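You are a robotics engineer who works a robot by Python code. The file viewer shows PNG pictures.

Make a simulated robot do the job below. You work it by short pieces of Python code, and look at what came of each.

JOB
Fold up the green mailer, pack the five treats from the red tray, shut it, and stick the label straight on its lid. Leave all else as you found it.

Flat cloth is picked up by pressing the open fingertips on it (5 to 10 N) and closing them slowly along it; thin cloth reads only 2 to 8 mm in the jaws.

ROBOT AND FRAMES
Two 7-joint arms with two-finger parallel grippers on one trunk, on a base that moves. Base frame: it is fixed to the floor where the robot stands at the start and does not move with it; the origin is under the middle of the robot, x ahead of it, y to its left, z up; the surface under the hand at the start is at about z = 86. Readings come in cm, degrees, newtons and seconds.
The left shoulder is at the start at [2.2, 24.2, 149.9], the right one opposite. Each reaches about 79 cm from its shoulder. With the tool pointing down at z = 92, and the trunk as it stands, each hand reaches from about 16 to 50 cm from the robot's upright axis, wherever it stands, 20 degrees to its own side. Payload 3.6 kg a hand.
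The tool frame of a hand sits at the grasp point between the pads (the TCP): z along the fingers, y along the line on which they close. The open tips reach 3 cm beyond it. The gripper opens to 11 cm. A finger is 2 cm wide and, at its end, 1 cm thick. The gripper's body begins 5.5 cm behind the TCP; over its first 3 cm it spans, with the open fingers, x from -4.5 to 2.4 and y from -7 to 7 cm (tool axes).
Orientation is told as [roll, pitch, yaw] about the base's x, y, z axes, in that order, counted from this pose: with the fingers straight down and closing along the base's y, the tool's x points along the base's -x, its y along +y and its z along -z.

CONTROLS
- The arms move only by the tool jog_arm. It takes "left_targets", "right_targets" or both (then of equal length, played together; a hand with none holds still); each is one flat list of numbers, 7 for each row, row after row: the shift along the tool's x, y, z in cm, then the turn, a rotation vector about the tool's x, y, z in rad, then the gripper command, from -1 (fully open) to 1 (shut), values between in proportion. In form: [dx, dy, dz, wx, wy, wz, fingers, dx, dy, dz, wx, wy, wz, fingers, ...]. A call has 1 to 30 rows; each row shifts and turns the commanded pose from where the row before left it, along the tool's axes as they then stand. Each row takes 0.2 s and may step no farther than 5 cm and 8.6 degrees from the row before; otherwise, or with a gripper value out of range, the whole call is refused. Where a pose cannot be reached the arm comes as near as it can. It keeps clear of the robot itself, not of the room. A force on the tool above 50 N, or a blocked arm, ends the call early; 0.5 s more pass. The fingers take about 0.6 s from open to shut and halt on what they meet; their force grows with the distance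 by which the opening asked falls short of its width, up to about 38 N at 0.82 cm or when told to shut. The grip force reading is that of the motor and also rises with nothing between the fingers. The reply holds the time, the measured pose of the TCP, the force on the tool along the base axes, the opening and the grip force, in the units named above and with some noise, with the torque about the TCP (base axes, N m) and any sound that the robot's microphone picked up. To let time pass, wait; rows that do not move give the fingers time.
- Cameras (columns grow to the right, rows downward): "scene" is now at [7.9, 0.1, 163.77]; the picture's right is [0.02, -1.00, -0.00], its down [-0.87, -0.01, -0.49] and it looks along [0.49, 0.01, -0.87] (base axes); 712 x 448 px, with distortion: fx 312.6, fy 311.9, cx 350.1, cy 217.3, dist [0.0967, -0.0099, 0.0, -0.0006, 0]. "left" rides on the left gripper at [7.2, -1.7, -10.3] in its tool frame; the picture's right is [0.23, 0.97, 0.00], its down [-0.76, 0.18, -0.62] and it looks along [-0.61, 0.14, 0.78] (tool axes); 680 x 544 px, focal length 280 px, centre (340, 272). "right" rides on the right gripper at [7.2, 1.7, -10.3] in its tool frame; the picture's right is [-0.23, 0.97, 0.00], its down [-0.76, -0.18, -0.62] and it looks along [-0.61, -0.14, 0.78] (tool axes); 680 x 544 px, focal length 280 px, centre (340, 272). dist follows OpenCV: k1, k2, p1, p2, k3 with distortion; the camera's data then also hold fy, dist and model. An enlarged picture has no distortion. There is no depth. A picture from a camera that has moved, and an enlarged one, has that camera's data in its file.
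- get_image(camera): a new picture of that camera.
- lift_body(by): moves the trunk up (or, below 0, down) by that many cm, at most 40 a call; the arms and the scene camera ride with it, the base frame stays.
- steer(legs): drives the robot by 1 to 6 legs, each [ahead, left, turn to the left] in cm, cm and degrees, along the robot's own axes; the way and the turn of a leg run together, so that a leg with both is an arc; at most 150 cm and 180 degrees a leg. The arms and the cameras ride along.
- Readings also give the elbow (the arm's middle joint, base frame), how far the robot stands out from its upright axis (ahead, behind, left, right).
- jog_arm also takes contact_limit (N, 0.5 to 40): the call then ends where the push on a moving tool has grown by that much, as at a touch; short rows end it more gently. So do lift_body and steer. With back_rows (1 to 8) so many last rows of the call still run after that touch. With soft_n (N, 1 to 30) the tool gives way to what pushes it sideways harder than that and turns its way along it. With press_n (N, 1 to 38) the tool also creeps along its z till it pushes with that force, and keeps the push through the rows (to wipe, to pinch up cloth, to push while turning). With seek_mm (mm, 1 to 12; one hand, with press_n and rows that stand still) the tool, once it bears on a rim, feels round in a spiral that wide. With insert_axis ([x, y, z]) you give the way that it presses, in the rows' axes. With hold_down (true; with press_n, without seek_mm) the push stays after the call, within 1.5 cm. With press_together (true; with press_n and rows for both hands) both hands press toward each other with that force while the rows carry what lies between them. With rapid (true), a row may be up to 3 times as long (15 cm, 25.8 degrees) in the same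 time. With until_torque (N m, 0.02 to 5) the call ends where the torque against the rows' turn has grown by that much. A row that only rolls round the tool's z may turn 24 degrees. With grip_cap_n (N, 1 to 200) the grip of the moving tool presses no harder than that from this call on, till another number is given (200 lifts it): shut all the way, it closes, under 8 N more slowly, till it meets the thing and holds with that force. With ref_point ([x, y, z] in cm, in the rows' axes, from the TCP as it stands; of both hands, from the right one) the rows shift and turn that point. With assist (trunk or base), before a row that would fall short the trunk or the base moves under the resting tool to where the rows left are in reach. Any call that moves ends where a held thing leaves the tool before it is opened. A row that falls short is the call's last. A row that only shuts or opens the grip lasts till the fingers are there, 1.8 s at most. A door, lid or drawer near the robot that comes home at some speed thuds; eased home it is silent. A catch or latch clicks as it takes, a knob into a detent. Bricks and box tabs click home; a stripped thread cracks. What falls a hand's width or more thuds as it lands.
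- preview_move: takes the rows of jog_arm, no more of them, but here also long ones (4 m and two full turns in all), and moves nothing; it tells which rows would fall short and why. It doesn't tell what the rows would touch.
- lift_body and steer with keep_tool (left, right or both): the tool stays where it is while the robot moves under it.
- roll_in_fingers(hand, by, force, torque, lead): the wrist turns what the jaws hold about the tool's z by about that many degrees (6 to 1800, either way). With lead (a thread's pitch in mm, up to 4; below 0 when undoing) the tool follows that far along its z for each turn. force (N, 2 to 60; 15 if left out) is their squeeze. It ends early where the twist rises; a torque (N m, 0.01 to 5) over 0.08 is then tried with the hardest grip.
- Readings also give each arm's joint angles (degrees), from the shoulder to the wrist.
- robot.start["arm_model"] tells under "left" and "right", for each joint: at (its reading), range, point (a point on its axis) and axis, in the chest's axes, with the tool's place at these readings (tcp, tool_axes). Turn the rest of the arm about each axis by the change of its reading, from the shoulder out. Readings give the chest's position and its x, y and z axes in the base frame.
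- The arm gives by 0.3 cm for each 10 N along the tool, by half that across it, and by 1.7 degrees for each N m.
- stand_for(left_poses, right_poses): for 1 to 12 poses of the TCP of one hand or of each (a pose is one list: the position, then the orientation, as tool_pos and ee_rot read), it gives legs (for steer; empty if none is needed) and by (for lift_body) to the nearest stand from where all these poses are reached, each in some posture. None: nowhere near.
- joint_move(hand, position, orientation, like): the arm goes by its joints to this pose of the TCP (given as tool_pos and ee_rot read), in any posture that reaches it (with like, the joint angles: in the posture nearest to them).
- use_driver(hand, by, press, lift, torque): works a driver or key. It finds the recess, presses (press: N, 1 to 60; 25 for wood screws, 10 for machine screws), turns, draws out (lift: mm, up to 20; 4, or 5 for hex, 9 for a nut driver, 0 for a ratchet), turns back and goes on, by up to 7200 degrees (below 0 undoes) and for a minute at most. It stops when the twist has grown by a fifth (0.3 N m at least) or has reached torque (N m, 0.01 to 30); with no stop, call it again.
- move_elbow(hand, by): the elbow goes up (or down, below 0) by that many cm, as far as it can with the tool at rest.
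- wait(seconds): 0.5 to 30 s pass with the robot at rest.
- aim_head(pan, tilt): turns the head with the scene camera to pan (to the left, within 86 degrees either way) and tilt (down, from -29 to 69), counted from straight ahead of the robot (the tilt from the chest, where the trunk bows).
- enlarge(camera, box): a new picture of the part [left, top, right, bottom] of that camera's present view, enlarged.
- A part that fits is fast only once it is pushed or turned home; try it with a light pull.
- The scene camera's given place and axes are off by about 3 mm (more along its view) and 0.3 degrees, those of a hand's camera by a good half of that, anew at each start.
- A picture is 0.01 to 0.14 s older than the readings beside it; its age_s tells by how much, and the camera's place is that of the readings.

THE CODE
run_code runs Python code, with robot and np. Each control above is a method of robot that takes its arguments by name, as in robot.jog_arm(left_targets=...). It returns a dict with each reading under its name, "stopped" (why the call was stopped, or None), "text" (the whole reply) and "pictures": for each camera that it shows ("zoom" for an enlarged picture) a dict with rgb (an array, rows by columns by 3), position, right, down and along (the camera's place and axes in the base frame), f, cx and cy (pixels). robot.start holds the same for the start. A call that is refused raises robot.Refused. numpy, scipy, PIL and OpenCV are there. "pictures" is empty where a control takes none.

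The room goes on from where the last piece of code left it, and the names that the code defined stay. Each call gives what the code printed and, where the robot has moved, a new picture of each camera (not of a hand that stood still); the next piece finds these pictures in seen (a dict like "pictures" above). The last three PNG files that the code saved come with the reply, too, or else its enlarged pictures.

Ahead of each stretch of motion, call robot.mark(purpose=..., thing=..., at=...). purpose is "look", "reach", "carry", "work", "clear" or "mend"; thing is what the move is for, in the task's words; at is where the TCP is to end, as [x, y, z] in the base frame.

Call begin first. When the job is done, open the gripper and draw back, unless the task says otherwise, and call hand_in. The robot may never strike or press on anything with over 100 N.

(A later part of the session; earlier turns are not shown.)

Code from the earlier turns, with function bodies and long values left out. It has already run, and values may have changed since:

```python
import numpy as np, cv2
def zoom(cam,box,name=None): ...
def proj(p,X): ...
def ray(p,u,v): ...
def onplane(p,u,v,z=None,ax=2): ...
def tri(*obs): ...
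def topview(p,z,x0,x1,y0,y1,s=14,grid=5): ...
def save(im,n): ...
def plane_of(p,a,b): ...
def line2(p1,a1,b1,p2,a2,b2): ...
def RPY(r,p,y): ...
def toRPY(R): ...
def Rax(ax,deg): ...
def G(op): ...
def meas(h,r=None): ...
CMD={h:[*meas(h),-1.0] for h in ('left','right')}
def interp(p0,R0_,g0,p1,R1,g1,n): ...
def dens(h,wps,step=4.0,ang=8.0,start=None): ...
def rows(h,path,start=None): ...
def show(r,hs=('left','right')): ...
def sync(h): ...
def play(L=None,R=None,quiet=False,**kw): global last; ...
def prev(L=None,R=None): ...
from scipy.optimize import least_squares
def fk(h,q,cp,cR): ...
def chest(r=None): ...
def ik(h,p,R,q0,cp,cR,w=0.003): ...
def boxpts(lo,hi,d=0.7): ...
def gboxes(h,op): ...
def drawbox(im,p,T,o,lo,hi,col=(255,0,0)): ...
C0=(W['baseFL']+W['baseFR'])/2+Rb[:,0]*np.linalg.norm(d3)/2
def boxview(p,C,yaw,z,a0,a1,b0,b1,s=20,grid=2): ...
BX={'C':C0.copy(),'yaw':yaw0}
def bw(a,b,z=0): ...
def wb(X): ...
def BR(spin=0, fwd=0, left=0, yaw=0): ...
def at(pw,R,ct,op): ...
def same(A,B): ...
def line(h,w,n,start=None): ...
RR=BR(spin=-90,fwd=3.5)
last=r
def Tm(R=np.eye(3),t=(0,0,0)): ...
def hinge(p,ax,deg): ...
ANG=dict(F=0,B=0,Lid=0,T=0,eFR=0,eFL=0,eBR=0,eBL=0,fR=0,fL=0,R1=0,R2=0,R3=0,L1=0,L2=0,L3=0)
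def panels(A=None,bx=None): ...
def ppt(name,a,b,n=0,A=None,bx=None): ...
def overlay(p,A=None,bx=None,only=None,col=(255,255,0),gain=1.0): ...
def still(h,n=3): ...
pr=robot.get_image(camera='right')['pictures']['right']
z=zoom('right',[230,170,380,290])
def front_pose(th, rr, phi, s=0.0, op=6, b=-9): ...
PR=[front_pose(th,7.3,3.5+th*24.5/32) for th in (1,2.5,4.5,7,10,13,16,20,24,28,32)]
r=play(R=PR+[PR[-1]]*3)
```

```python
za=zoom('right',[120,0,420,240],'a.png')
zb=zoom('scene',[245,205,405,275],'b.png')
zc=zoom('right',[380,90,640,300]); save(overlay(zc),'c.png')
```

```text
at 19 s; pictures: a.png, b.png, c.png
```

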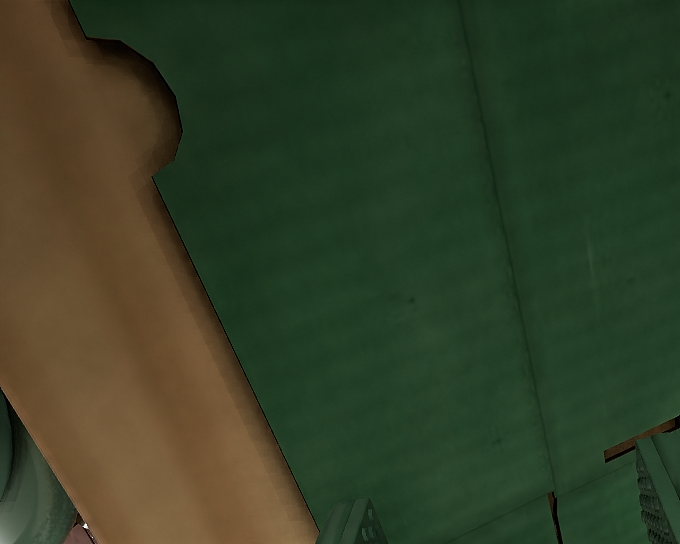

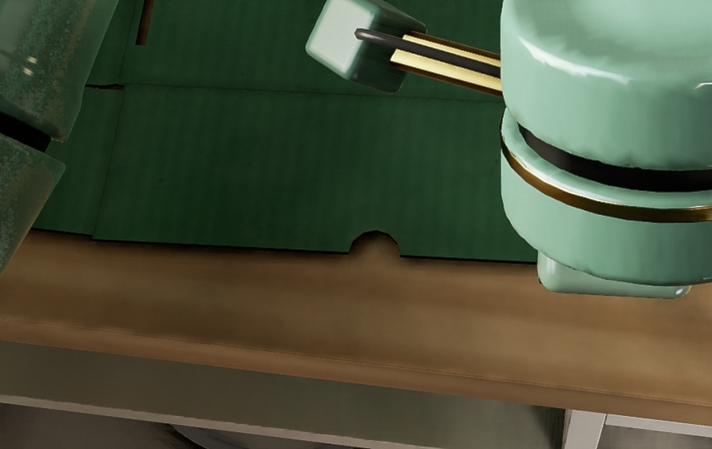

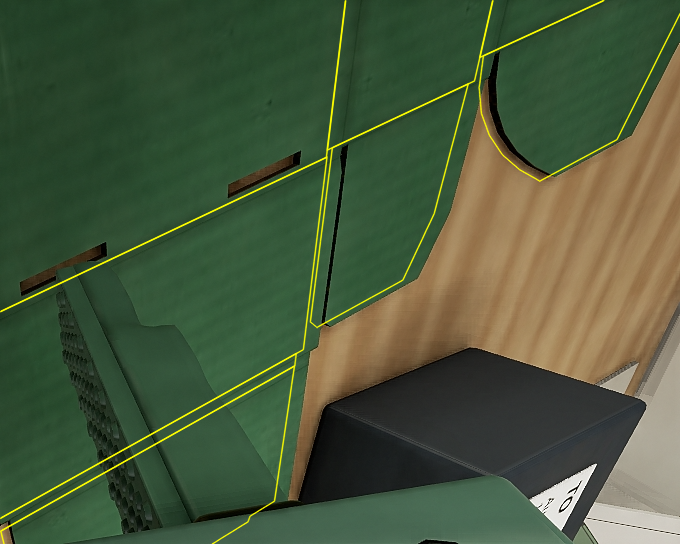

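```python
def fit(obs,free=(),pose=True,A0=None,apply=True,wz=0):
    # obs: (picture,u,v,panel,a,b)
    A0={**ANG,**(A0 or {})}
    def un(x):
        bx={'C':BX['C']+np.array([x[0],x[1],0]),'yaw':BX['yaw']+x[2]} if pose else BX
        A=dict(A0); A.update({k:x[3+i] for i,k in enumerate(free)}); return A,bx
    def f(x):
        A,bx=un(x); P=panels(A,bx); e=[]
        for p,u,v,k,a,b in obs:
            X=(P[k][0]@np.array([a,b,0,1.]))[:3]; o,d=ray(p,u,v); w=X-o; e+=list(w-d*(w@d))
        return np.r_[e,1e-3*x[:3]]
    s=least_squares(f,np.r_[0,0,0,[A0[k] for k in free]]); A,bx=un(s.x)
    e=np.linalg.norm(f(s.x)[:-3].reshape(-1,3),axis=1)
    print('C',bx['C'].round(2),'yaw',round(bx['yaw'],2),{k:round(A[k],1) for k in free},'res',e.round(2))
    if apply: BX.update(bx); ANG.update(A)
    return A,bx
z=zoom('right',[180,120,430,320])
print('notch R',tri((za,153,177),(zb,400,256))); print('notch L',tri((za,87,38),(zb,349,251)))
obs=[(z,499,265,'base',-7.9,-11.98),(z,552,465,'base',-7.93,-20.05),(zc,344,147,'base',7.95,-11.98),(zc,318,348,'base',7.93,-20.05),(zb,123,87,'base',-7.95,11.98),
 (za,153,177,'F',-15.5,-1.05),(za,87,38,'F',-15.5,1.05),(zb,400,256,'F',-15.5,-1.05),(zb,349,251,'F',-15.5,1.05),(zb,94,238,'F',-15.5,11.95)]
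fit(obs,['F'],apply=False)
print(onplane(zc,344,147,86.22),onplane(z,499,265,86.22),onplane(zb,123,87,86.22),onplane(zb,94,238,86.22))
print(seen['right']['position'],seen['right']['along'],meas('right')[0]+meas('right')[1]@[7.2,1.7,-10.3])
```

```text
notch R (array([35.75,  3.32, 85.46]), [0.02, 0.02])
notch L (array([35.81,  5.54, 85.77]), [0.04, 0.04])
C [51.23  3.76 86.22] yaw -2.04 {'F': np.float64(-2.2)} res [0.17 0.41 0.3  0.36 0.23 0.02 0.19 0.17 0.14 0.15]
[59.15765791 -8.81305766 86.22      ] [42.8919942  -8.11704654 86.22      ] [43.48743264 16.10616317 86.22      ] [36.02527242 16.31939458 86.22      ]
[ 34.56   2.56 104.06] [ 0.2152 -0.6104 -0.7623] [ 34.63156556   2.43810583 104.12829053]
at 19 s; pictures: 067_zoom.png
```

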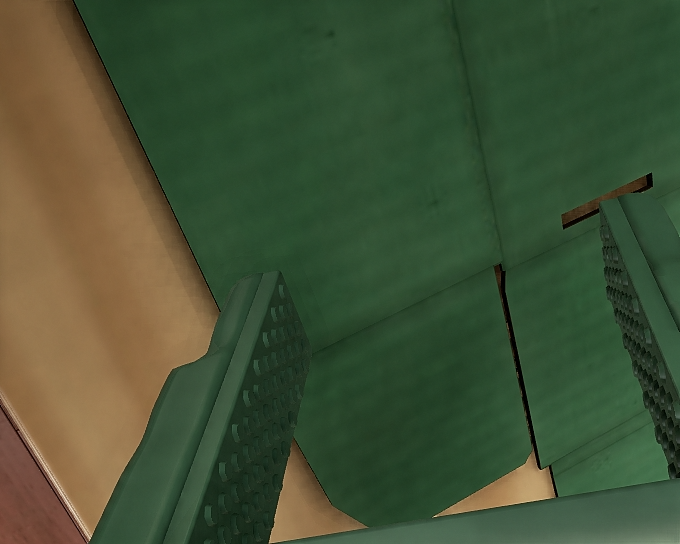

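```python
BX['C']=np.array([51.15,3.76,86.22]); BX['yaw']=-2.1
zt=zoom('scene',[130,200,560,330]); 
print([onplane(zb,u,v,86.03).round(1) for u,v in [(5,322),(350,362),(705,400)]])
old=dict(BX)
for cx in (40.5,38.5):
    BX['C']=np.array([cx,3.8,86.22]); BX['yaw']=-1
    P=dens('right',[front_pose(0,8.6,33,s=-4),front_pose(0,8.6,33,s=1.5),front_pose(0,7.6,33,s=1.5),front_pose(30,7.6,33,s=1.5),front_pose(60,7.6,30,s=1.5),front_pose(90,7.6,30,s=1.5),front_pose(115,7.6,30,s=1.5)])
    print(cx); prev(R=P)
    prev(L=dens('left',[at(bw(1.5,5.5,0),BR(fwd=8),[1,0,3],8),at(bw(1.5,5.5,0),BR(fwd=28),[1,0,3],8)]))
BX.update(old)
```

```text
[array([32.3, 19.5, 86. ]), array([30.8,  5.2, 86. ]), array([29.4, -9.2, 86. ])]
40.5
right hand would fall short: row 2, 3, 4 (row 2: the arm would meet the robot's body; short by 1.9 cm and 1.0 degrees; another posture of the arm reaches the last pose; with assist the robot looks for a place from which the rows are in reach)
left hand would fall short: row 5, 6 (row 5: the arm would meet the other arm; short by 0.2 cm and 3.0 degrees; another posture of the arm reaches the last pose; with assist the robot looks for a place from which the rows are in reach)
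38.5
right hand would fall short: row 2, 3, 4, 5 (row 2: the arm would meet the robot's body; short by 1.2 cm and 0.0 degrees; another posture of the arm reaches the last pose; with assist the robot looks for a place from which the rows are in reach)
every row is in reach
at 19 s; pictures: scene, 068_zoom.png
```

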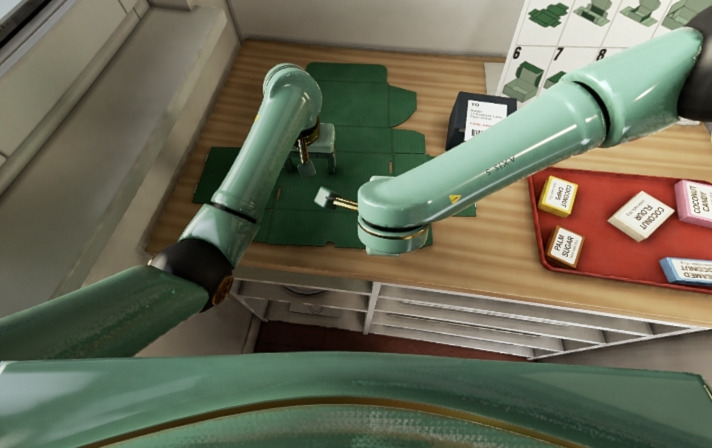

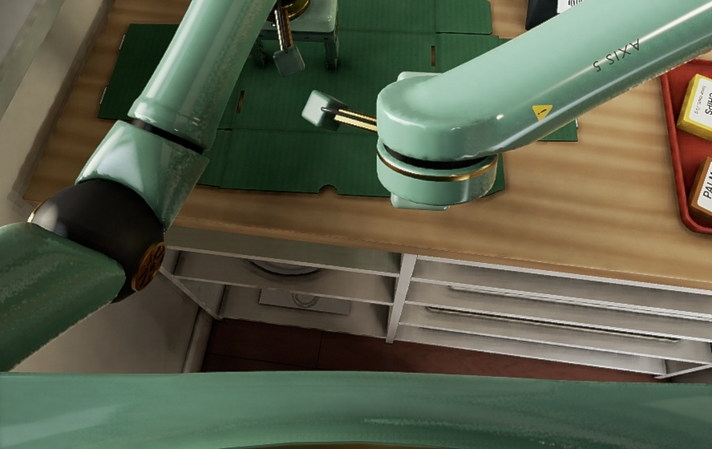

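```python
old=dict(BX)
for cx,op,ph in ((43.2,7,30),(43.2,9,33)):
    BX['C']=np.array([cx,3.8,86.22]); BX['yaw']=-2.1
    P=dens('right',[front_pose(0,8.6,ph,s=-3,op=op),front_pose(0,8.2,ph,s=1.3,op=op),front_pose(0,7.6,ph,s=1.3,op=op),front_pose(30,7.6,ph,s=1.5,op=op),front_pose(60,7.6,30,s=1.5,op=6),front_pose(90,7.6,30,s=1.5,op=4),front_pose(115,7.6,30,s=1.5,op=4)],step=2)
    print(cx,op,ph); prev(R=P)
BX.update(old)
```

```text
43.2 7 30
right hand would fall short: row 4, 5, 6 (row 4: the arm would meet the robot's body; short by 1.7 cm and 0.0 degrees; another posture of the arm reaches the last pose; with assist the robot looks for a place from which the rows are in reach)
43.2 9 33
right hand would fall short: row 4, 5, 6 (row 4: the arm would meet the robot's body; short by 1.7 cm and 1.0 degrees; another posture of the arm reaches the last pose; with assist the robot looks for a place from which the rows are in reach)
at 19 s; pictures: scene
```

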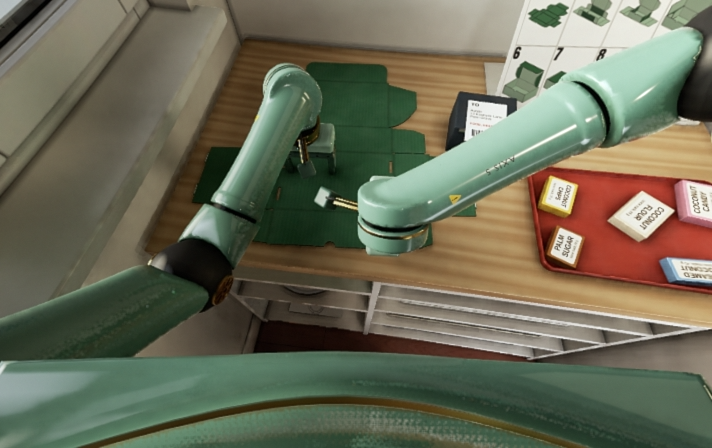

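```python
old=dict(BX)
for cx,op,ph,b in ((43.2,7,22,-9),(43.2,10,25,-9),(43.2,7,15,-9),(43.2,10,25,-10.5),(40.5,10,20,-10.5),(40.5,10,12,-10.5)):
    BX['C']=np.array([cx,3.8,86.22]); BX['yaw']=-2.1
    P=dens('right',[front_pose(0,8.3,ph,s=-2,op=op,b=b),front_pose(0,8.1,ph,s=1.3,op=op,b=b),front_pose(0,7.6,ph,s=1.3,op=op,b=b),front_pose(30,7.6,ph,s=1.5,op=op,b=b),front_pose(60,7.6,30,s=1.5,op=6,b=b)],step=2)
    print(cx,op,ph,b,P[4][0].round(1)); prev(R=P)
BX.update(old)
```

```text
43.2 7 22 -9 [28.1 -4.7 92. ]
right hand would fall short: row 5 (row 5: the arm would meet the robot's body; short by 2.0 cm and 1.0 degrees; another posture of the arm reaches the last pose; with assist the robot looks for a place from which the rows are in reach)
43.2 10 25 -9 [29.1 -4.7 92.7]
right hand would fall short: row 5 (row 5: the arm would meet the robot's body; short by 1.6 cm and 1.0 degrees; another posture of the arm reaches the last pose; with assist the robot looks for a place from which the rows are in reach)
43.2 7 15 -9 [28.8 -4.7 91.8]
every row is in reach
43.2 10 25 -10.5 [29.1 -6.2 92.7]
right hand would fall short: row 5 (row 5: the arm would meet the robot's body; short by 1.6 cm and 1.0 degrees; another posture of the arm reaches the last pose; with assist the robot looks for a place from which the rows are in reach)
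40.5 10 20 -10.5 [28.7 -6.  92.7]
right hand would fall short: row 6 (row 6: the arm would meet the robot's body; short by 1.8 cm and 1.0 degrees; the last pose is in reach with the trunk moved by 5.0 cm; with assist the robot looks for a place from which the rows are in reach)
40.5 10 12 -10.5 [29.5 -6.  92.3]
right hand would fall short: row 14 (row 14: the arm would meet the robot's body; short by 1.0 cm and 6.0 degrees; the last pose is in reach with the trunk moved by 5.0 cm; with assist the robot looks for a place from which the rows are in reach)
at 19 s; pictures: scene
```

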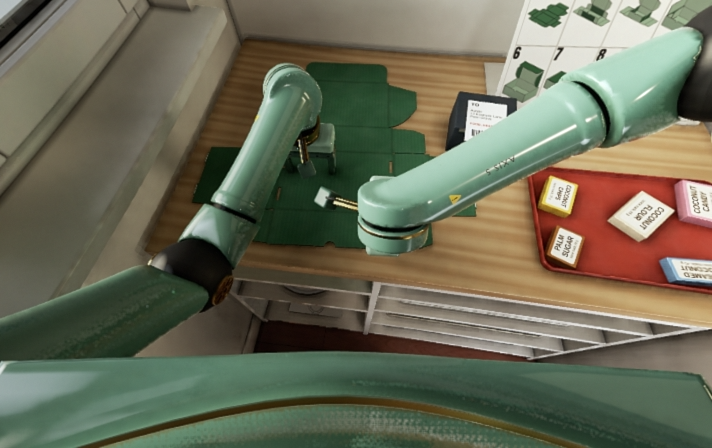

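```python
old=dict(BX); BX['C']=np.array([43.2,3.8,86.22])
w=front_pose(0,8.2,16,s=-1.8,op=10)
robot.mark(purpose='mend',thing='front wall of the green mailer',at=[float(v) for v in w[0]])
PR=dens('right',[w],step=2.5); prev(R=PR); r=play(R=PR)
sync('left'); p,R,g=CMD['left']
tgt=p+np.array([-8.0,0,0])
robot.mark(purpose='carry',thing='green mailer',at=[float(v) for v in tgt])
PL=dens('left',[(p+[-0.4,0,0],R,g),(p+[-7.6,0,0],R,g),(tgt,R,g)],step=0.8)
r=play(L=PL+[PL[-1]]*2,press_n=10,hold_down=True)
za=zoom('right',[180,0,480,260],'a.png')
zb=zoom('scene',[200,170,480,320],'b.png')
```

```text
every row is in reach
t 20.6 stopped: None
  right [30.15, -4.86, 92.13] [16.1, 0.3, -92.0] F [0.2, -0.2, 0.8] T [0.01, 0.02, 0.01] op 9.97 gf 0.0 elb [35.29, -29.46, 120.74]
  > right joints allow a turn about the tool's z of: [170.0, -220.0]
t 23.4 stopped: None
  left [45.31, 9.17, 89.4] [0.0, -8.6, -2.6] F [5.6, 0.9, 11.5] T [0.11, -0.1, -0.02] op 7.93 gf 0.1 elb [16.72, 18.54, 97.86]
  > left joints allow a turn about the tool's z of: [270.0, 0.0]
at 23 s; pictures: scene, right, left, a.png, b.png
```

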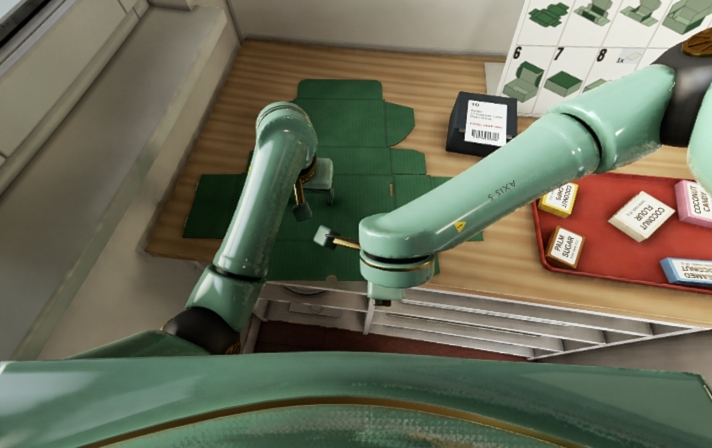

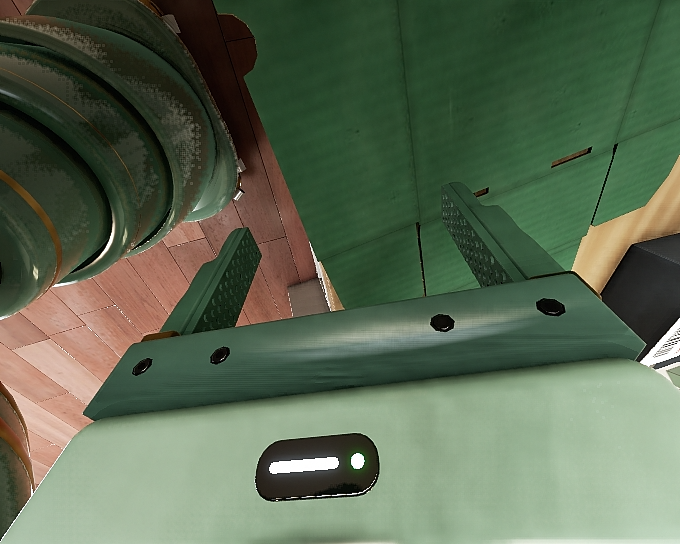

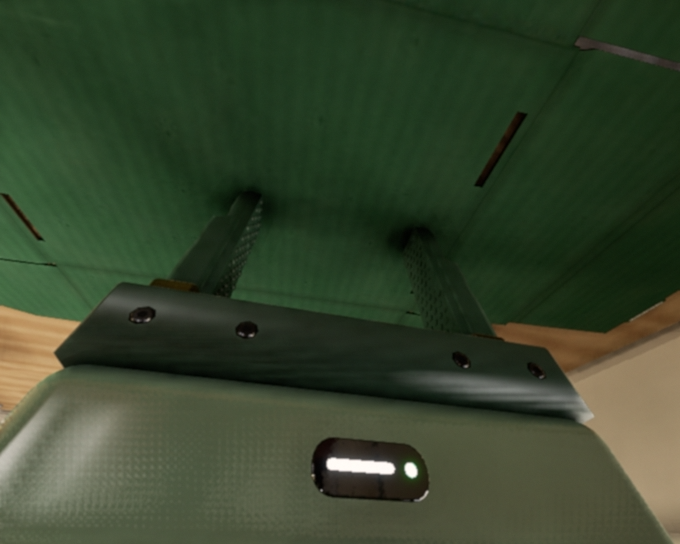

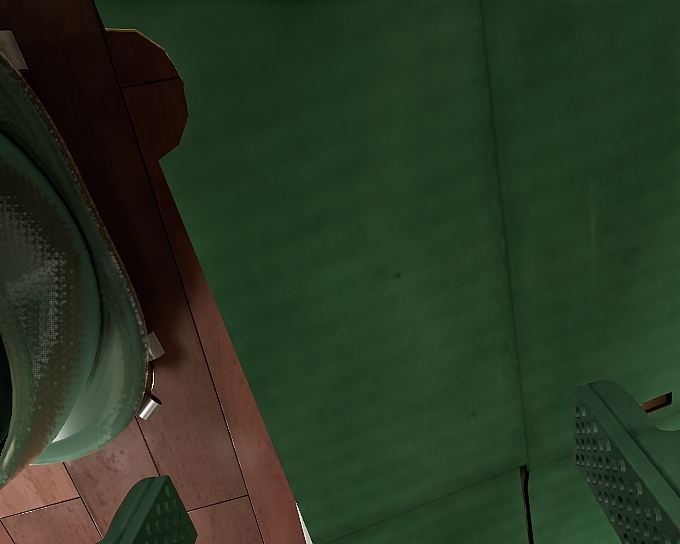

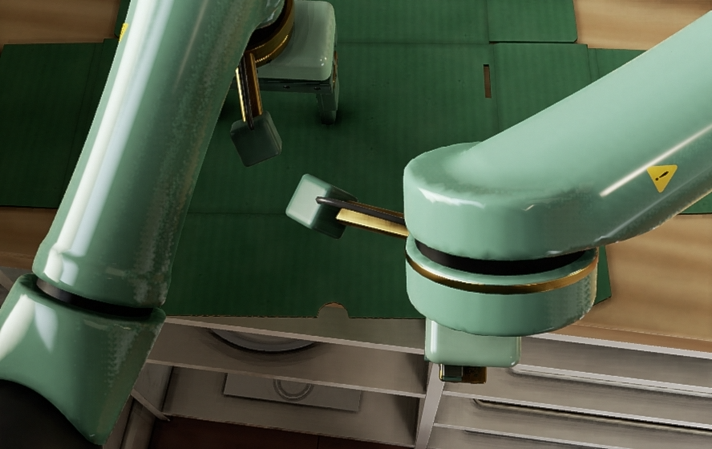

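```python
pr=seen['right']; pl=seen['left']; ps=seen['scene']
obs=[(za,523,466,'base',-7.95,-12.0),(pr,615,145,'base',8.0,-12.0),(pr,590,225,'base',8.0,-20.15),(za,158,160,'F',-15.6,-1.05),(za,104,29,'F',-15.6,1.05),
 (zb,349,317,'F',-15.6,-1.05),(zb,317,316,'F',-15.6,1.05),(zb,489,42,'base',8.05,-12.0),(pl,577,43,'base',-8.05,12.0),(pl,56,265,'base',8.05,-12.0)]
fit(obs)
print([wb(onplane(za,u,v,86.22)).round(2) for u,v in [(158,160),(250,390),(312,540)]])
print(last['left_joint angles'],last['right_joint angles'])
print(bw(-15.6,-9),'table edge x there',30.8+(bw(-15.6,-9)[1]-5.2)*0.1)
print(wb(meas('left')[0]+meas('left')[1]@[1,0,3]))
```

```text
C [44.79  3.72 86.22] yaw 0.55 {} res [0.15 0.33 0.72 0.15 0.15 0.22 0.23 0.19 0.07 0.42]
[array([-15.46,  -1.09,   0.  ]), array([-15.53,  -6.44,   0.  ]), array([-15.54, -11.73,   0.  ])]
[22.4, -8.5, -19.3, 96.7, 47.6, -137.9, 68.9] [86.5, 14.8, -118.4, 126.6, -158.9, 95.4, 5.2]
[29.27665214 -5.42998194 86.22      ] table edge x there 29.737001805622853
[0.03236528 5.47622569 0.06419551]
at 23 s; pictures: none, as the robot has not moved
```

```python
p,R,g=CMD['left']; tgt=p+np.array([-2.3,0,0])
robot.mark(purpose='carry',thing='green mailer',at=[float(v) for v in tgt])
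PL=dens('left',[(tgt,R,g)],step=0.5)
r=play(L=PL+[PL[-1]]*2,press_n=16,hold_down=True)
za=zoom('right',[180,0,480,260],'a.png')
zb=zoom('scene',[200,170,480,320],'b.png')
```

```text
t 25.0 stopped: None
  left [43.22, 9.03, 89.44] [0.2, -8.9, -2.5] F [7.8, 0.4, 19.0] T [0.02, -0.17, -0.01] op 7.93 gf 0.1 elb [14.73, 18.43, 97.59]
  > left joints allow a turn about the tool's z of: [270.0, 0.0]
at 25 s; pictures: scene, left, a.png, b.png
```

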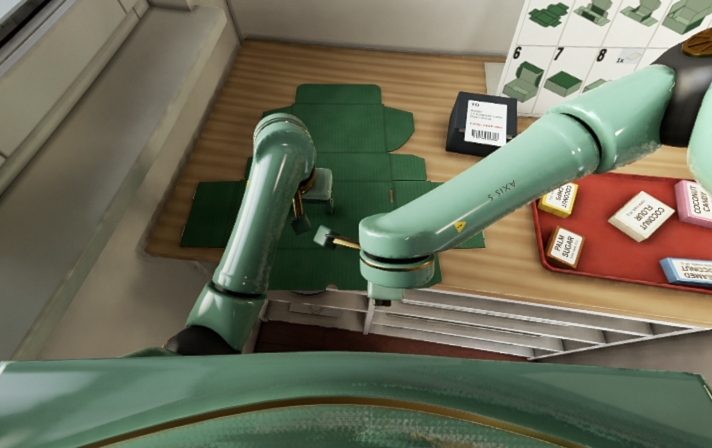

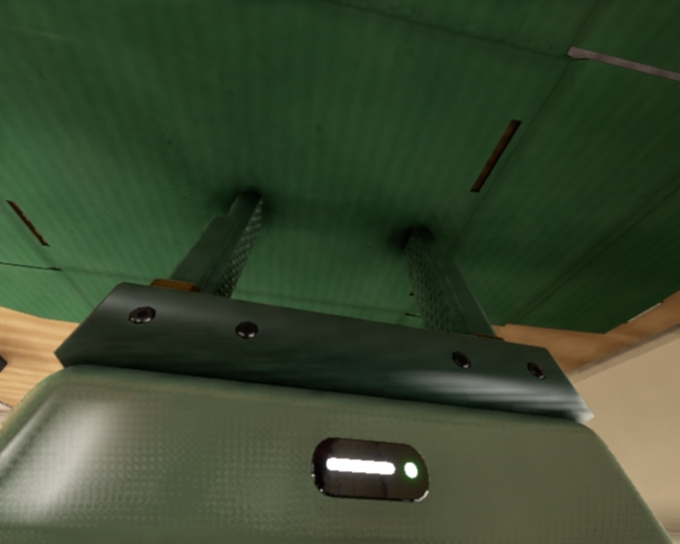

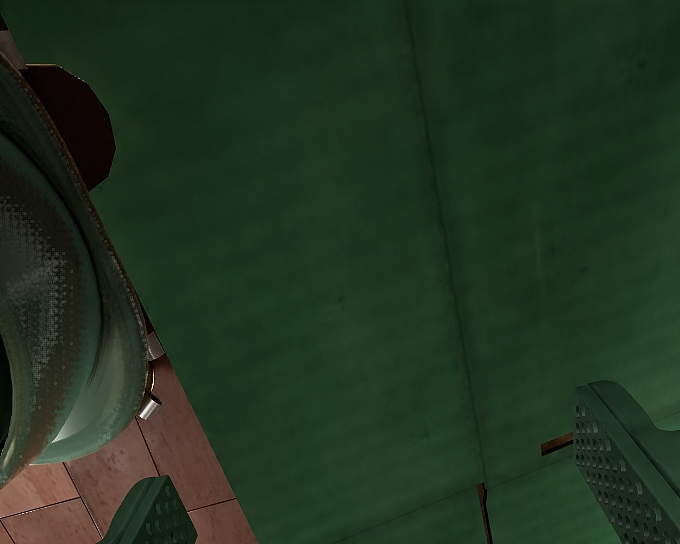

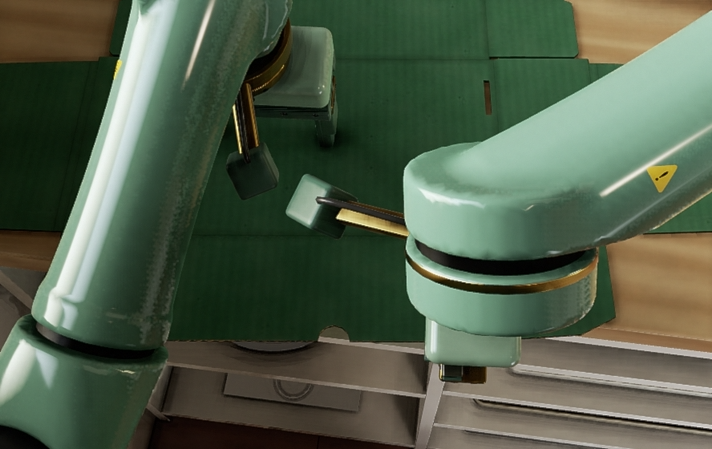

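```python
pl=seen['left']
obs=[(za,482,484,'base',-7.95,-12.0),(za,89,192,'F',-15.6,-1.05),(za,25,65,'F',-15.6,1.05),
 (zb,352,341,'F',-15.6,-1.05),(zb,319,341,'F',-15.6,1.05),(zb,489,57,'base',8.05,-12.0),(pl,570,53,'base',-8.05,12.0),(zb,587,59,'base',8.0,-20.15),(zb,99,57,'base',8.0,20.15)]
fit(obs)
print([wb(onplane(za,u,v,86.22)).round(2) for u,v in [(89,192),(165,352),(258,540)]])
def front_push(th,phi,op,b=-10,rc=6.2):
    # the tip's inner edge on the wall's outer face, rc from the crease
    t=np.radians(th); E=bw(-7.95-rc*np.cos(t)-0.1*np.sin(t),b,-0.09+rc*np.sin(t)-0.1*np.cos(t))
    return at(E,BR(spin=-90,fwd=phi),[0,-op/2,3],op)
A1=dens('right',[front_pose(0,8.3,16,s=-0.4,op=10,b=-10),front_pose(0,8.1,20,s=1.2,op=10,b=-10),front_pose(0,7.65,25,s=1.3,op=10,b=-10)],step=1.2)
A2=[front_pose(th,7.45,25,s=1.3+0.2*th/60,op=10-4*max(0,th-15)/45,b=-10) for th in (3,7,12,18,24,30,37,44,52,60)]
A3=[front_push(th,25,op) for th,op in ((68,5.5),(76,5),(84,4.5),(90,4.5))]
A4=[front_push(th,25,4.5) for th in (97,104,110,115)]
prev(R=A1+A2+A3+A4)
```

```text
C [43.06  3.66 86.22] yaw 0.86 {} res [0.15 0.21 0.2  0.19 0.19 0.08 0.16 0.21 0.07]
[array([-15.39,  -1.09,   0.  ]), array([-15.45,  -4.66,   0.  ]), array([-15.46, -10.84,   0.  ])]
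every row is in reach
at 25 s; pictures: scene
```

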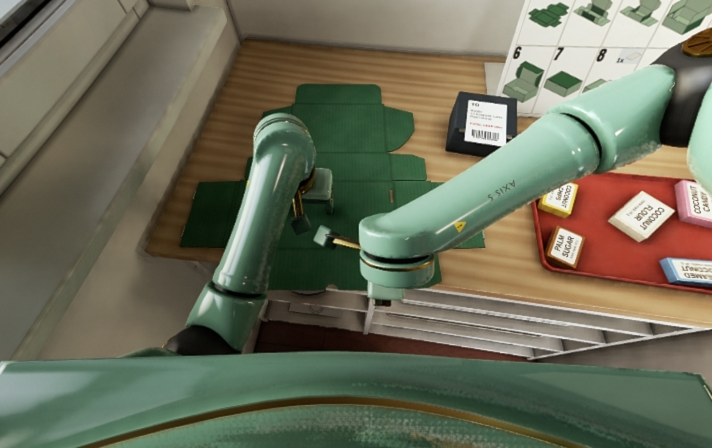

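```python
robot.mark(purpose='work',thing='front wall of the green mailer',at=[float(v) for v in A4[-1][0]])
r=play(R=A1+A2[:6]+[A2[5]]*3); show(r,['left'])
```

```text
t 27.9 stopped: None
  right [32.03, -6.68, 92.97] [24.8, 0.0, -88.8] F [-3.3, -1.4, -2.8] T [-0.1, -0.03, 0.1] op 8.75 gf 2.0 elb [36.46, -24.7, 129.58]
  > right joints allow a turn about the tool's z of: [150.0, -220.0]
t 27.9 stopped: None
  left [43.11, 9.17, 89.34] [0.0, -8.7, -2.2] F [5.0, 1.3, 17.2] T [0.05, -0.07, 0.17] op 7.93 gf 0.0 elb [14.55, 18.26, 97.45]
  > right joints allow a turn about the tool's z of: [150.0, -220.0]
at 28 s; pictures: scene, right
```

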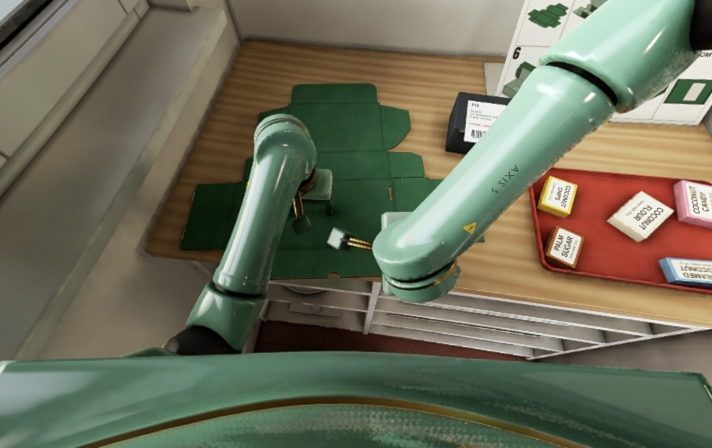

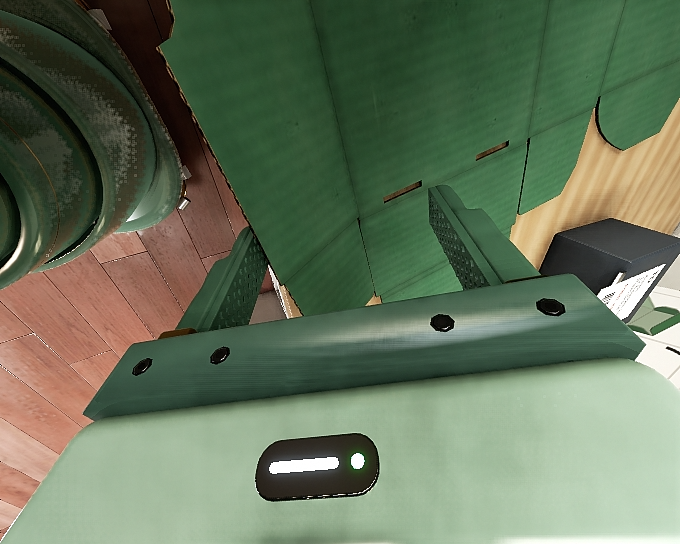

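```python
za=zoom('right',[200,170,400,330],'a.png')
zb=zoom('scene',[170,70,500,290],'b.png')
zoom('scene',[640,50,712,120],'c.png')
```

```text
at 28 s; pictures: a.png, b.png, c.png
```

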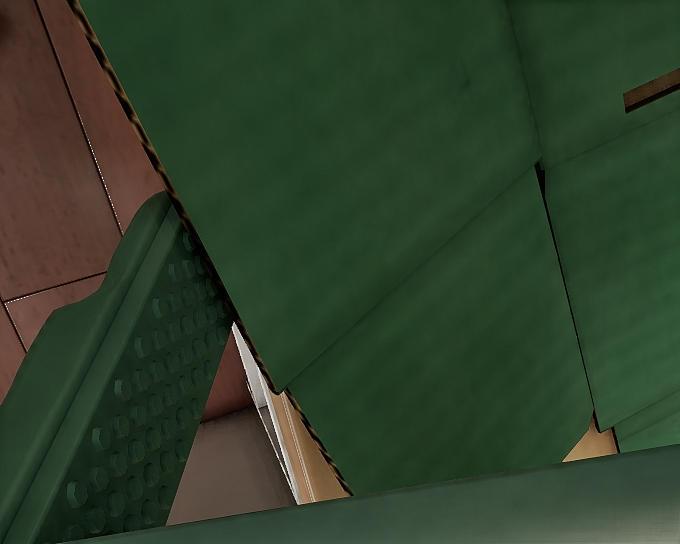

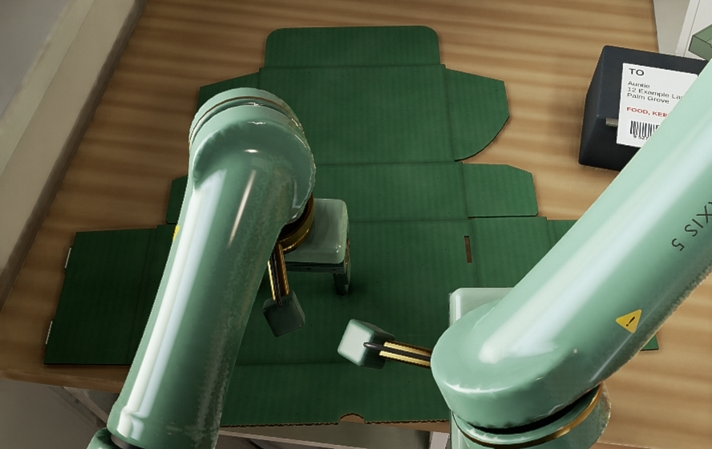

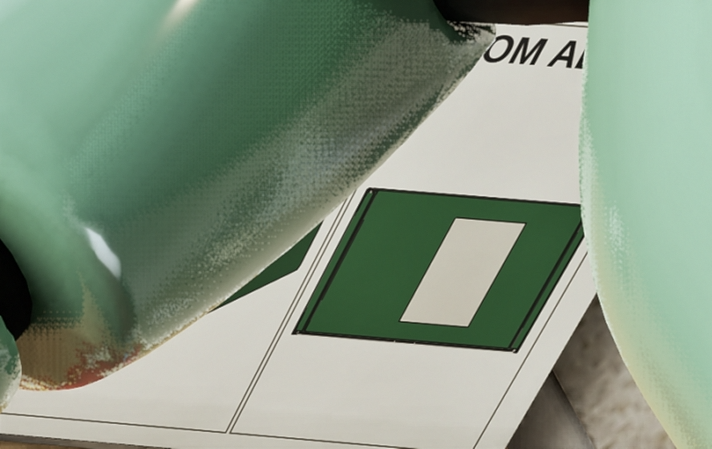

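```python
pr=seen['right']
obs=[(za,541,165,'base',-7.95,-12.0),(za,600,432,'base',-7.95,-20.15),(za,283,390,'F',-15.6,-12.0),(pr,528,138,'base',8.0,-12.0),
 (zb,470,217,'base',8.05,-12.0),(zb,547,220,'base',8.0,-20.15),(zb,158,226,'base',8.0,20.15),(zb,364,420,'F',-15.6,-1.05),(zb,339,420,'F',-15.6,1.05),(zb,44,362,'base',-7.25,28.3),(zb,444,65,'base',31.2,-11.2)]
fit(obs,['F'],A0={'F':25})
p,R=meas('right'); op=last['right_opening']
for sx in (-1,1): print('pad tip',wb(p+R@[sx,-op/2,3]).round(2))
print('edge',wb(ppt('F',-15.6,-10,-0.15)).round(2))
r=play(L=still('left',3),press_n=30,hold_down=True); show(r,['right'])
```

```text
C [43.31  3.66 86.22] yaw 2.57 {'F': np.float64(27.6)} res [0.3  0.15 0.16 0.33 0.15 0.45 0.14 0.12 0.05 0.08 0.25]
pad tip [-14.47 -10.76   2.19]
pad tip [-14.42  -8.76   2.19]
edge [-14.75 -10.     3.43]
t 28.7 stopped: None
  left [43.11, 9.17, 89.33] [0.0, -8.7, -2.2] F [3.3, 1.5, 31.8] T [0.14, 0.11, 0.1] op 7.93 gf 0.1 elb [15.0, 18.42, 98.04]
  > left joints allow a turn about the tool's z of: [270.0, 0.0]
t 28.7 stopped: None
  right [31.97, -6.57, 93.17] [24.9, 0.1, -88.8] F [-1.6, -1.3, -4.2] T [-0.03, 0.01, 0.08] op 8.75 gf 1.6 elb [36.46, -24.7, 129.58]
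  > left joints allow a turn about the tool's z of: [270.0, 0.0]
at 29 s; pictures: scene
```

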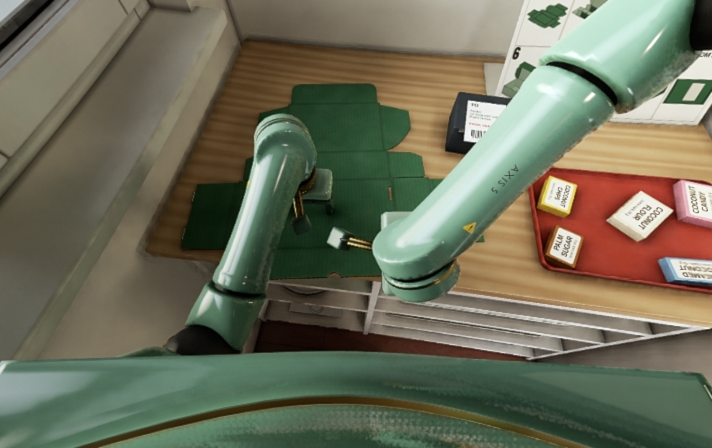

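```python
A2=[front_pose(th,7.55,25,s=1.3+0.2*th/60,op=8.75-3*(th-28)/32,b=-9.8) for th in (33,39,46,53,60)]
A3=[front_push(th,25,op,b=-9.8) for th,op in ((68,5.5),(76,5),(84,4.5),(91,4.5),(98,4.5),(105,4.5),(112,4.5))]
prev(R=A2+A3)
r=play(R=A2+A3+[A3[-1]]*3); show(r,['left'])
za=zoom('right',[150,0,600,360],'a.png')
zb=zoom('scene',[230,150,470,300],'b.png')
```

```text
every row is in reach
t 31.8 stopped: None
  right [38.52, -6.38, 95.71] [24.7, 0.3, -87.1] F [-3.2, -0.8, -0.6] T [-0.03, 0.09, 0.04] op 4.58 gf 1.2 elb [35.71, -27.73, 132.68]
  > right joints allow a turn about the tool's z of: [180.0, -210.0]
t 31.8 stopped: None
  left [43.13, 9.17, 89.33] [0.0, -8.8, -2.1] F [3.4, 0.4, 31.7] T [0.12, 0.04, 0.21] op 7.96 gf 0.0 elb [15.16, 18.3, 97.39]
  > right joints allow a turn about the tool's z of: [180.0, -210.0]
at 32 s; pictures: scene, right, a.png, b.png
```

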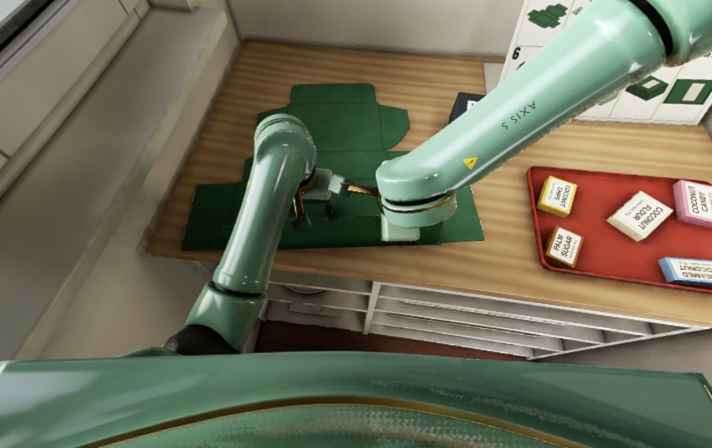

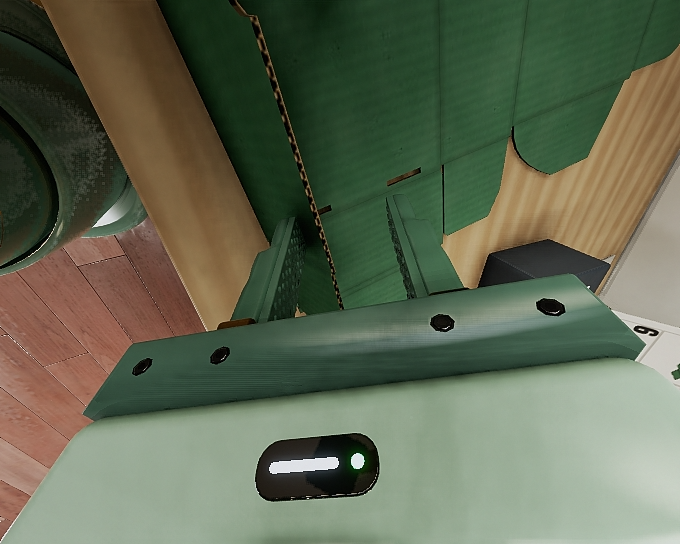

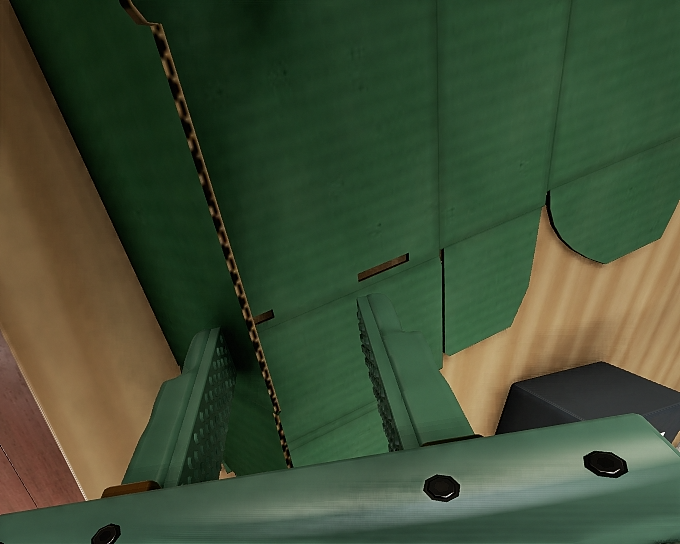

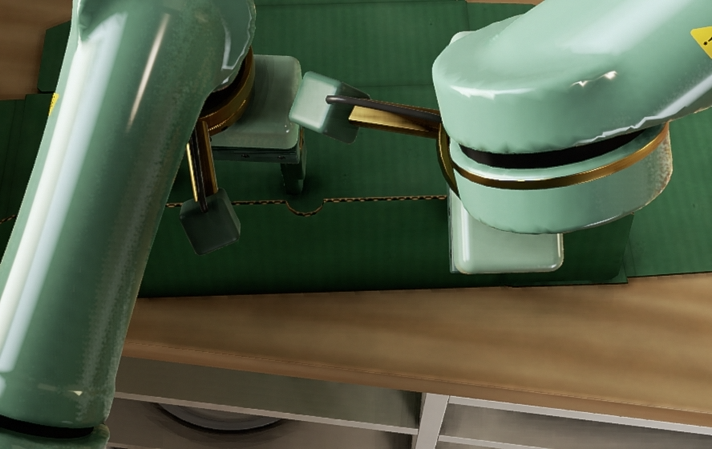

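```python
obs=[(za,442,250,'base',8.0,-12.0),(za,444,368,'base',8.0,-20.15),(za,159,25,'F',-15.6,-1.05),(za,278,411,'F',-15.6,-12),
 (zb,27,94,'base',8.0,20.15),(zb,627,281,'base',-8.0,-20.15),(zb,324,200,'F',-15.6,-1.05),(zb,287,202,'F',-15.6,1.05),(zb,505,284,'base',-8.0,-12.1)]
fit(obs,['F'],A0={'F':110})
PR=[front_push(th,25,4.5,b=-9.8) for th in (105,97,90,85)]
r=play(R=PR+[PR[-1]]*3)
za=zoom('right',[150,0,600,360],'a.png')
zb=zoom('scene',[230,150,470,300],'b.png')
```

```text
C [43.49  3.69 86.22] yaw 3.19 {'F': np.float64(107.8)} res [0.24 0.26 0.22 0.07 0.1  0.23 0.16 0.21 0.18]
t 33.3 stopped: None
  right [35.98, -6.65, 96.11] [25.1, 0.2, -86.7] F [-1.6, -1.4, -0.4] T [-0.04, 0.02, -0.01] op 4.58 gf 1.1 elb [35.57, -27.08, 132.86]
  > right joints allow a turn about the tool's z of: [180.0, -210.0]
at 33 s; pictures: scene, right, a.png, b.png
```

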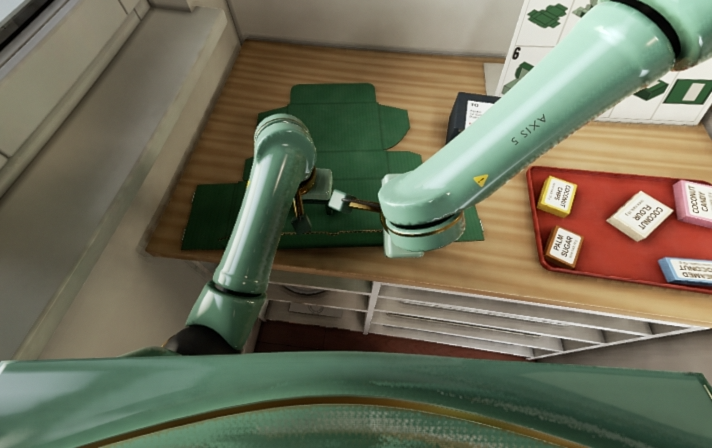

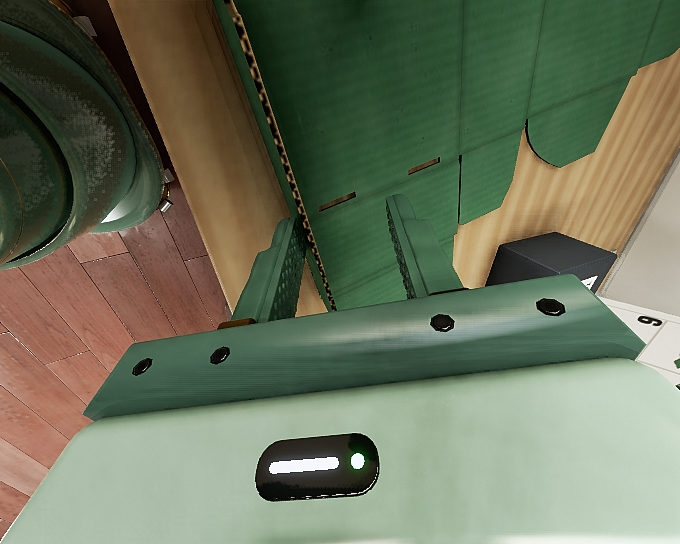

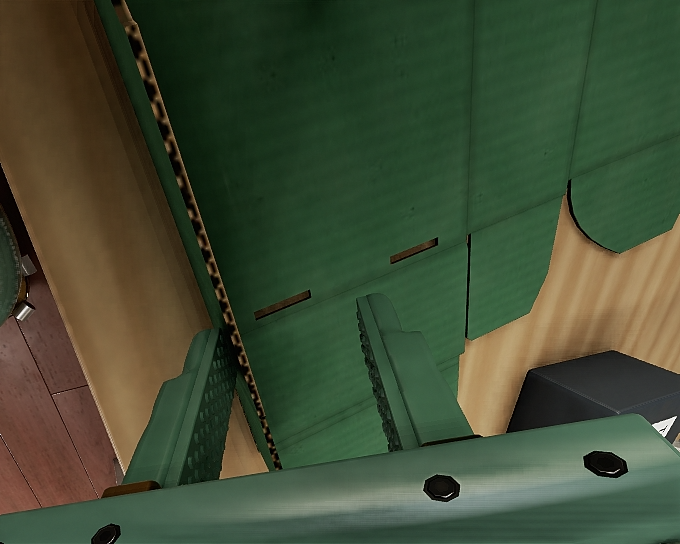

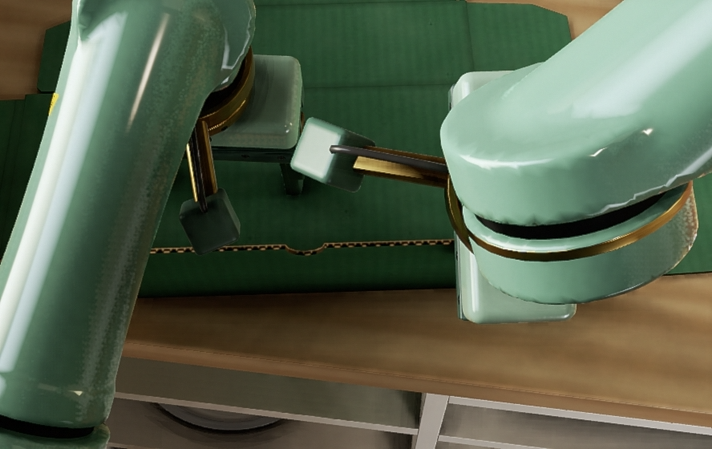

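```python
obs=[(zb,326,246,'F',-15.6,-1.05),(zb,287,248,'F',-15.6,1.05),(za,136,23,'F',-15.6,-1.05)]
fit(obs,['F'],pose=False,A0={'F':86})
PR=[front_push(th,25,4.5,b=-9.8) for th in (78,70,62,55)]
r=play(R=PR+[PR[-1]]*3)
za=zoom('right',[150,0,600,360],'a.png')
zb=zoom('scene',[230,150,470,300],'b.png')
```

```text
C [43.49  3.69 86.22] yaw 3.19 {'F': np.float64(84.0)} res [0.15 0.19 0.32]
t 35.4 stopped: None
  right [33.15, -6.67, 94.83] [25.2, 0.4, -86.7] F [0.4, 0.3, 0.3] T [0.02, 0.02, -0.01] op 4.54 gf 0.4 elb [35.9, -25.93, 131.36]
  > right joints allow a turn about the tool's z of: [160.0, -220.0]
at 35 s; pictures: scene, right, a.png, b.png
```

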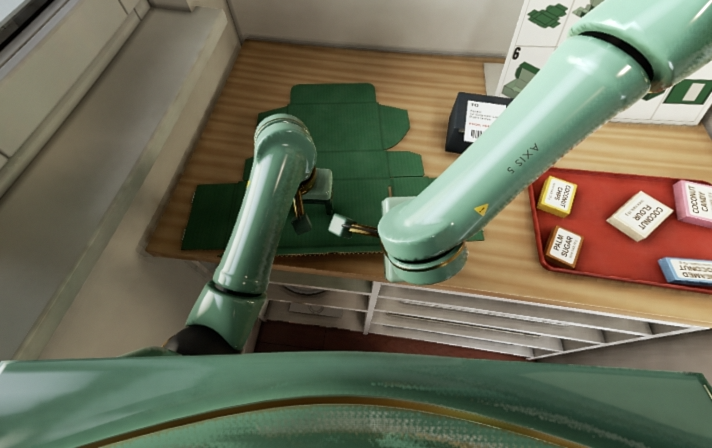

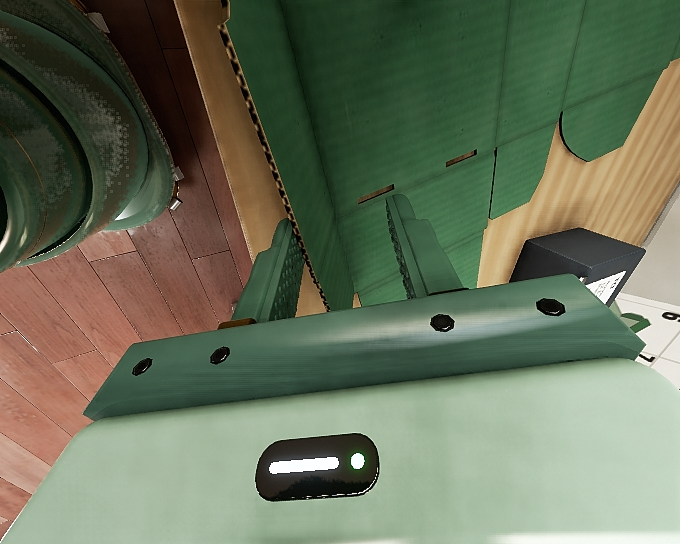

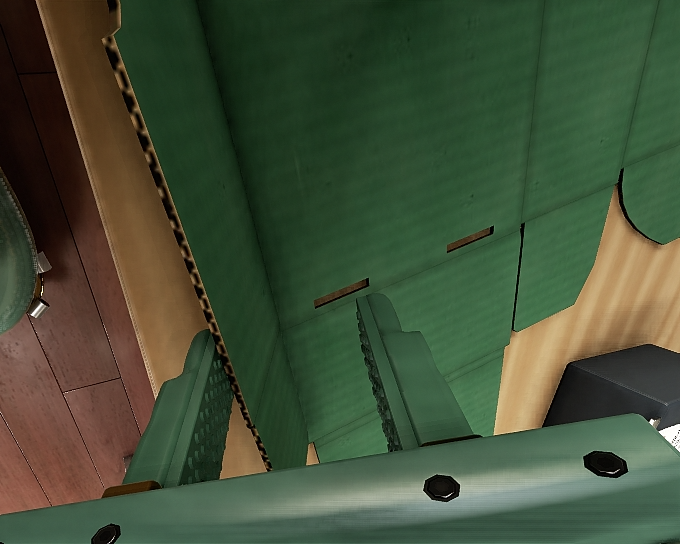

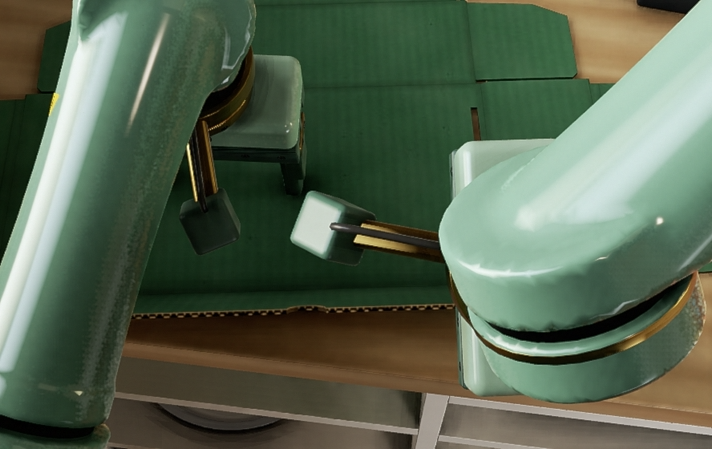

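```python
obs=[(zb,327,309,'F',-15.6,-1.05),(zb,287,311,'F',-15.6,1.05),(za,110,38,'F',-15.6,-1.05),(za,255,432,'F',-15.6,-12)]
fit(obs,['F'],pose=False,A0={'F':60})
p,R=meas('right'); op=last['right_opening']
print('pad tip',wb(p+R@[0,-op/2,3]).round(2),'wall at r=6.2',wb(ppt('F',-14.15,-10,-0.15)).round(2))
zoom('right',[240,180,380,292],'a.png')
```

```text
C [43.49  3.69 86.22] yaw 3.19 {'F': np.float64(57.6)} res [0.14 0.22 0.14 0.35]
pad tip [-11.68  -9.74   4.93] wall at r=6.2 [-11.31 -10.     5.16]
at 35 s; pictures: a.png
```

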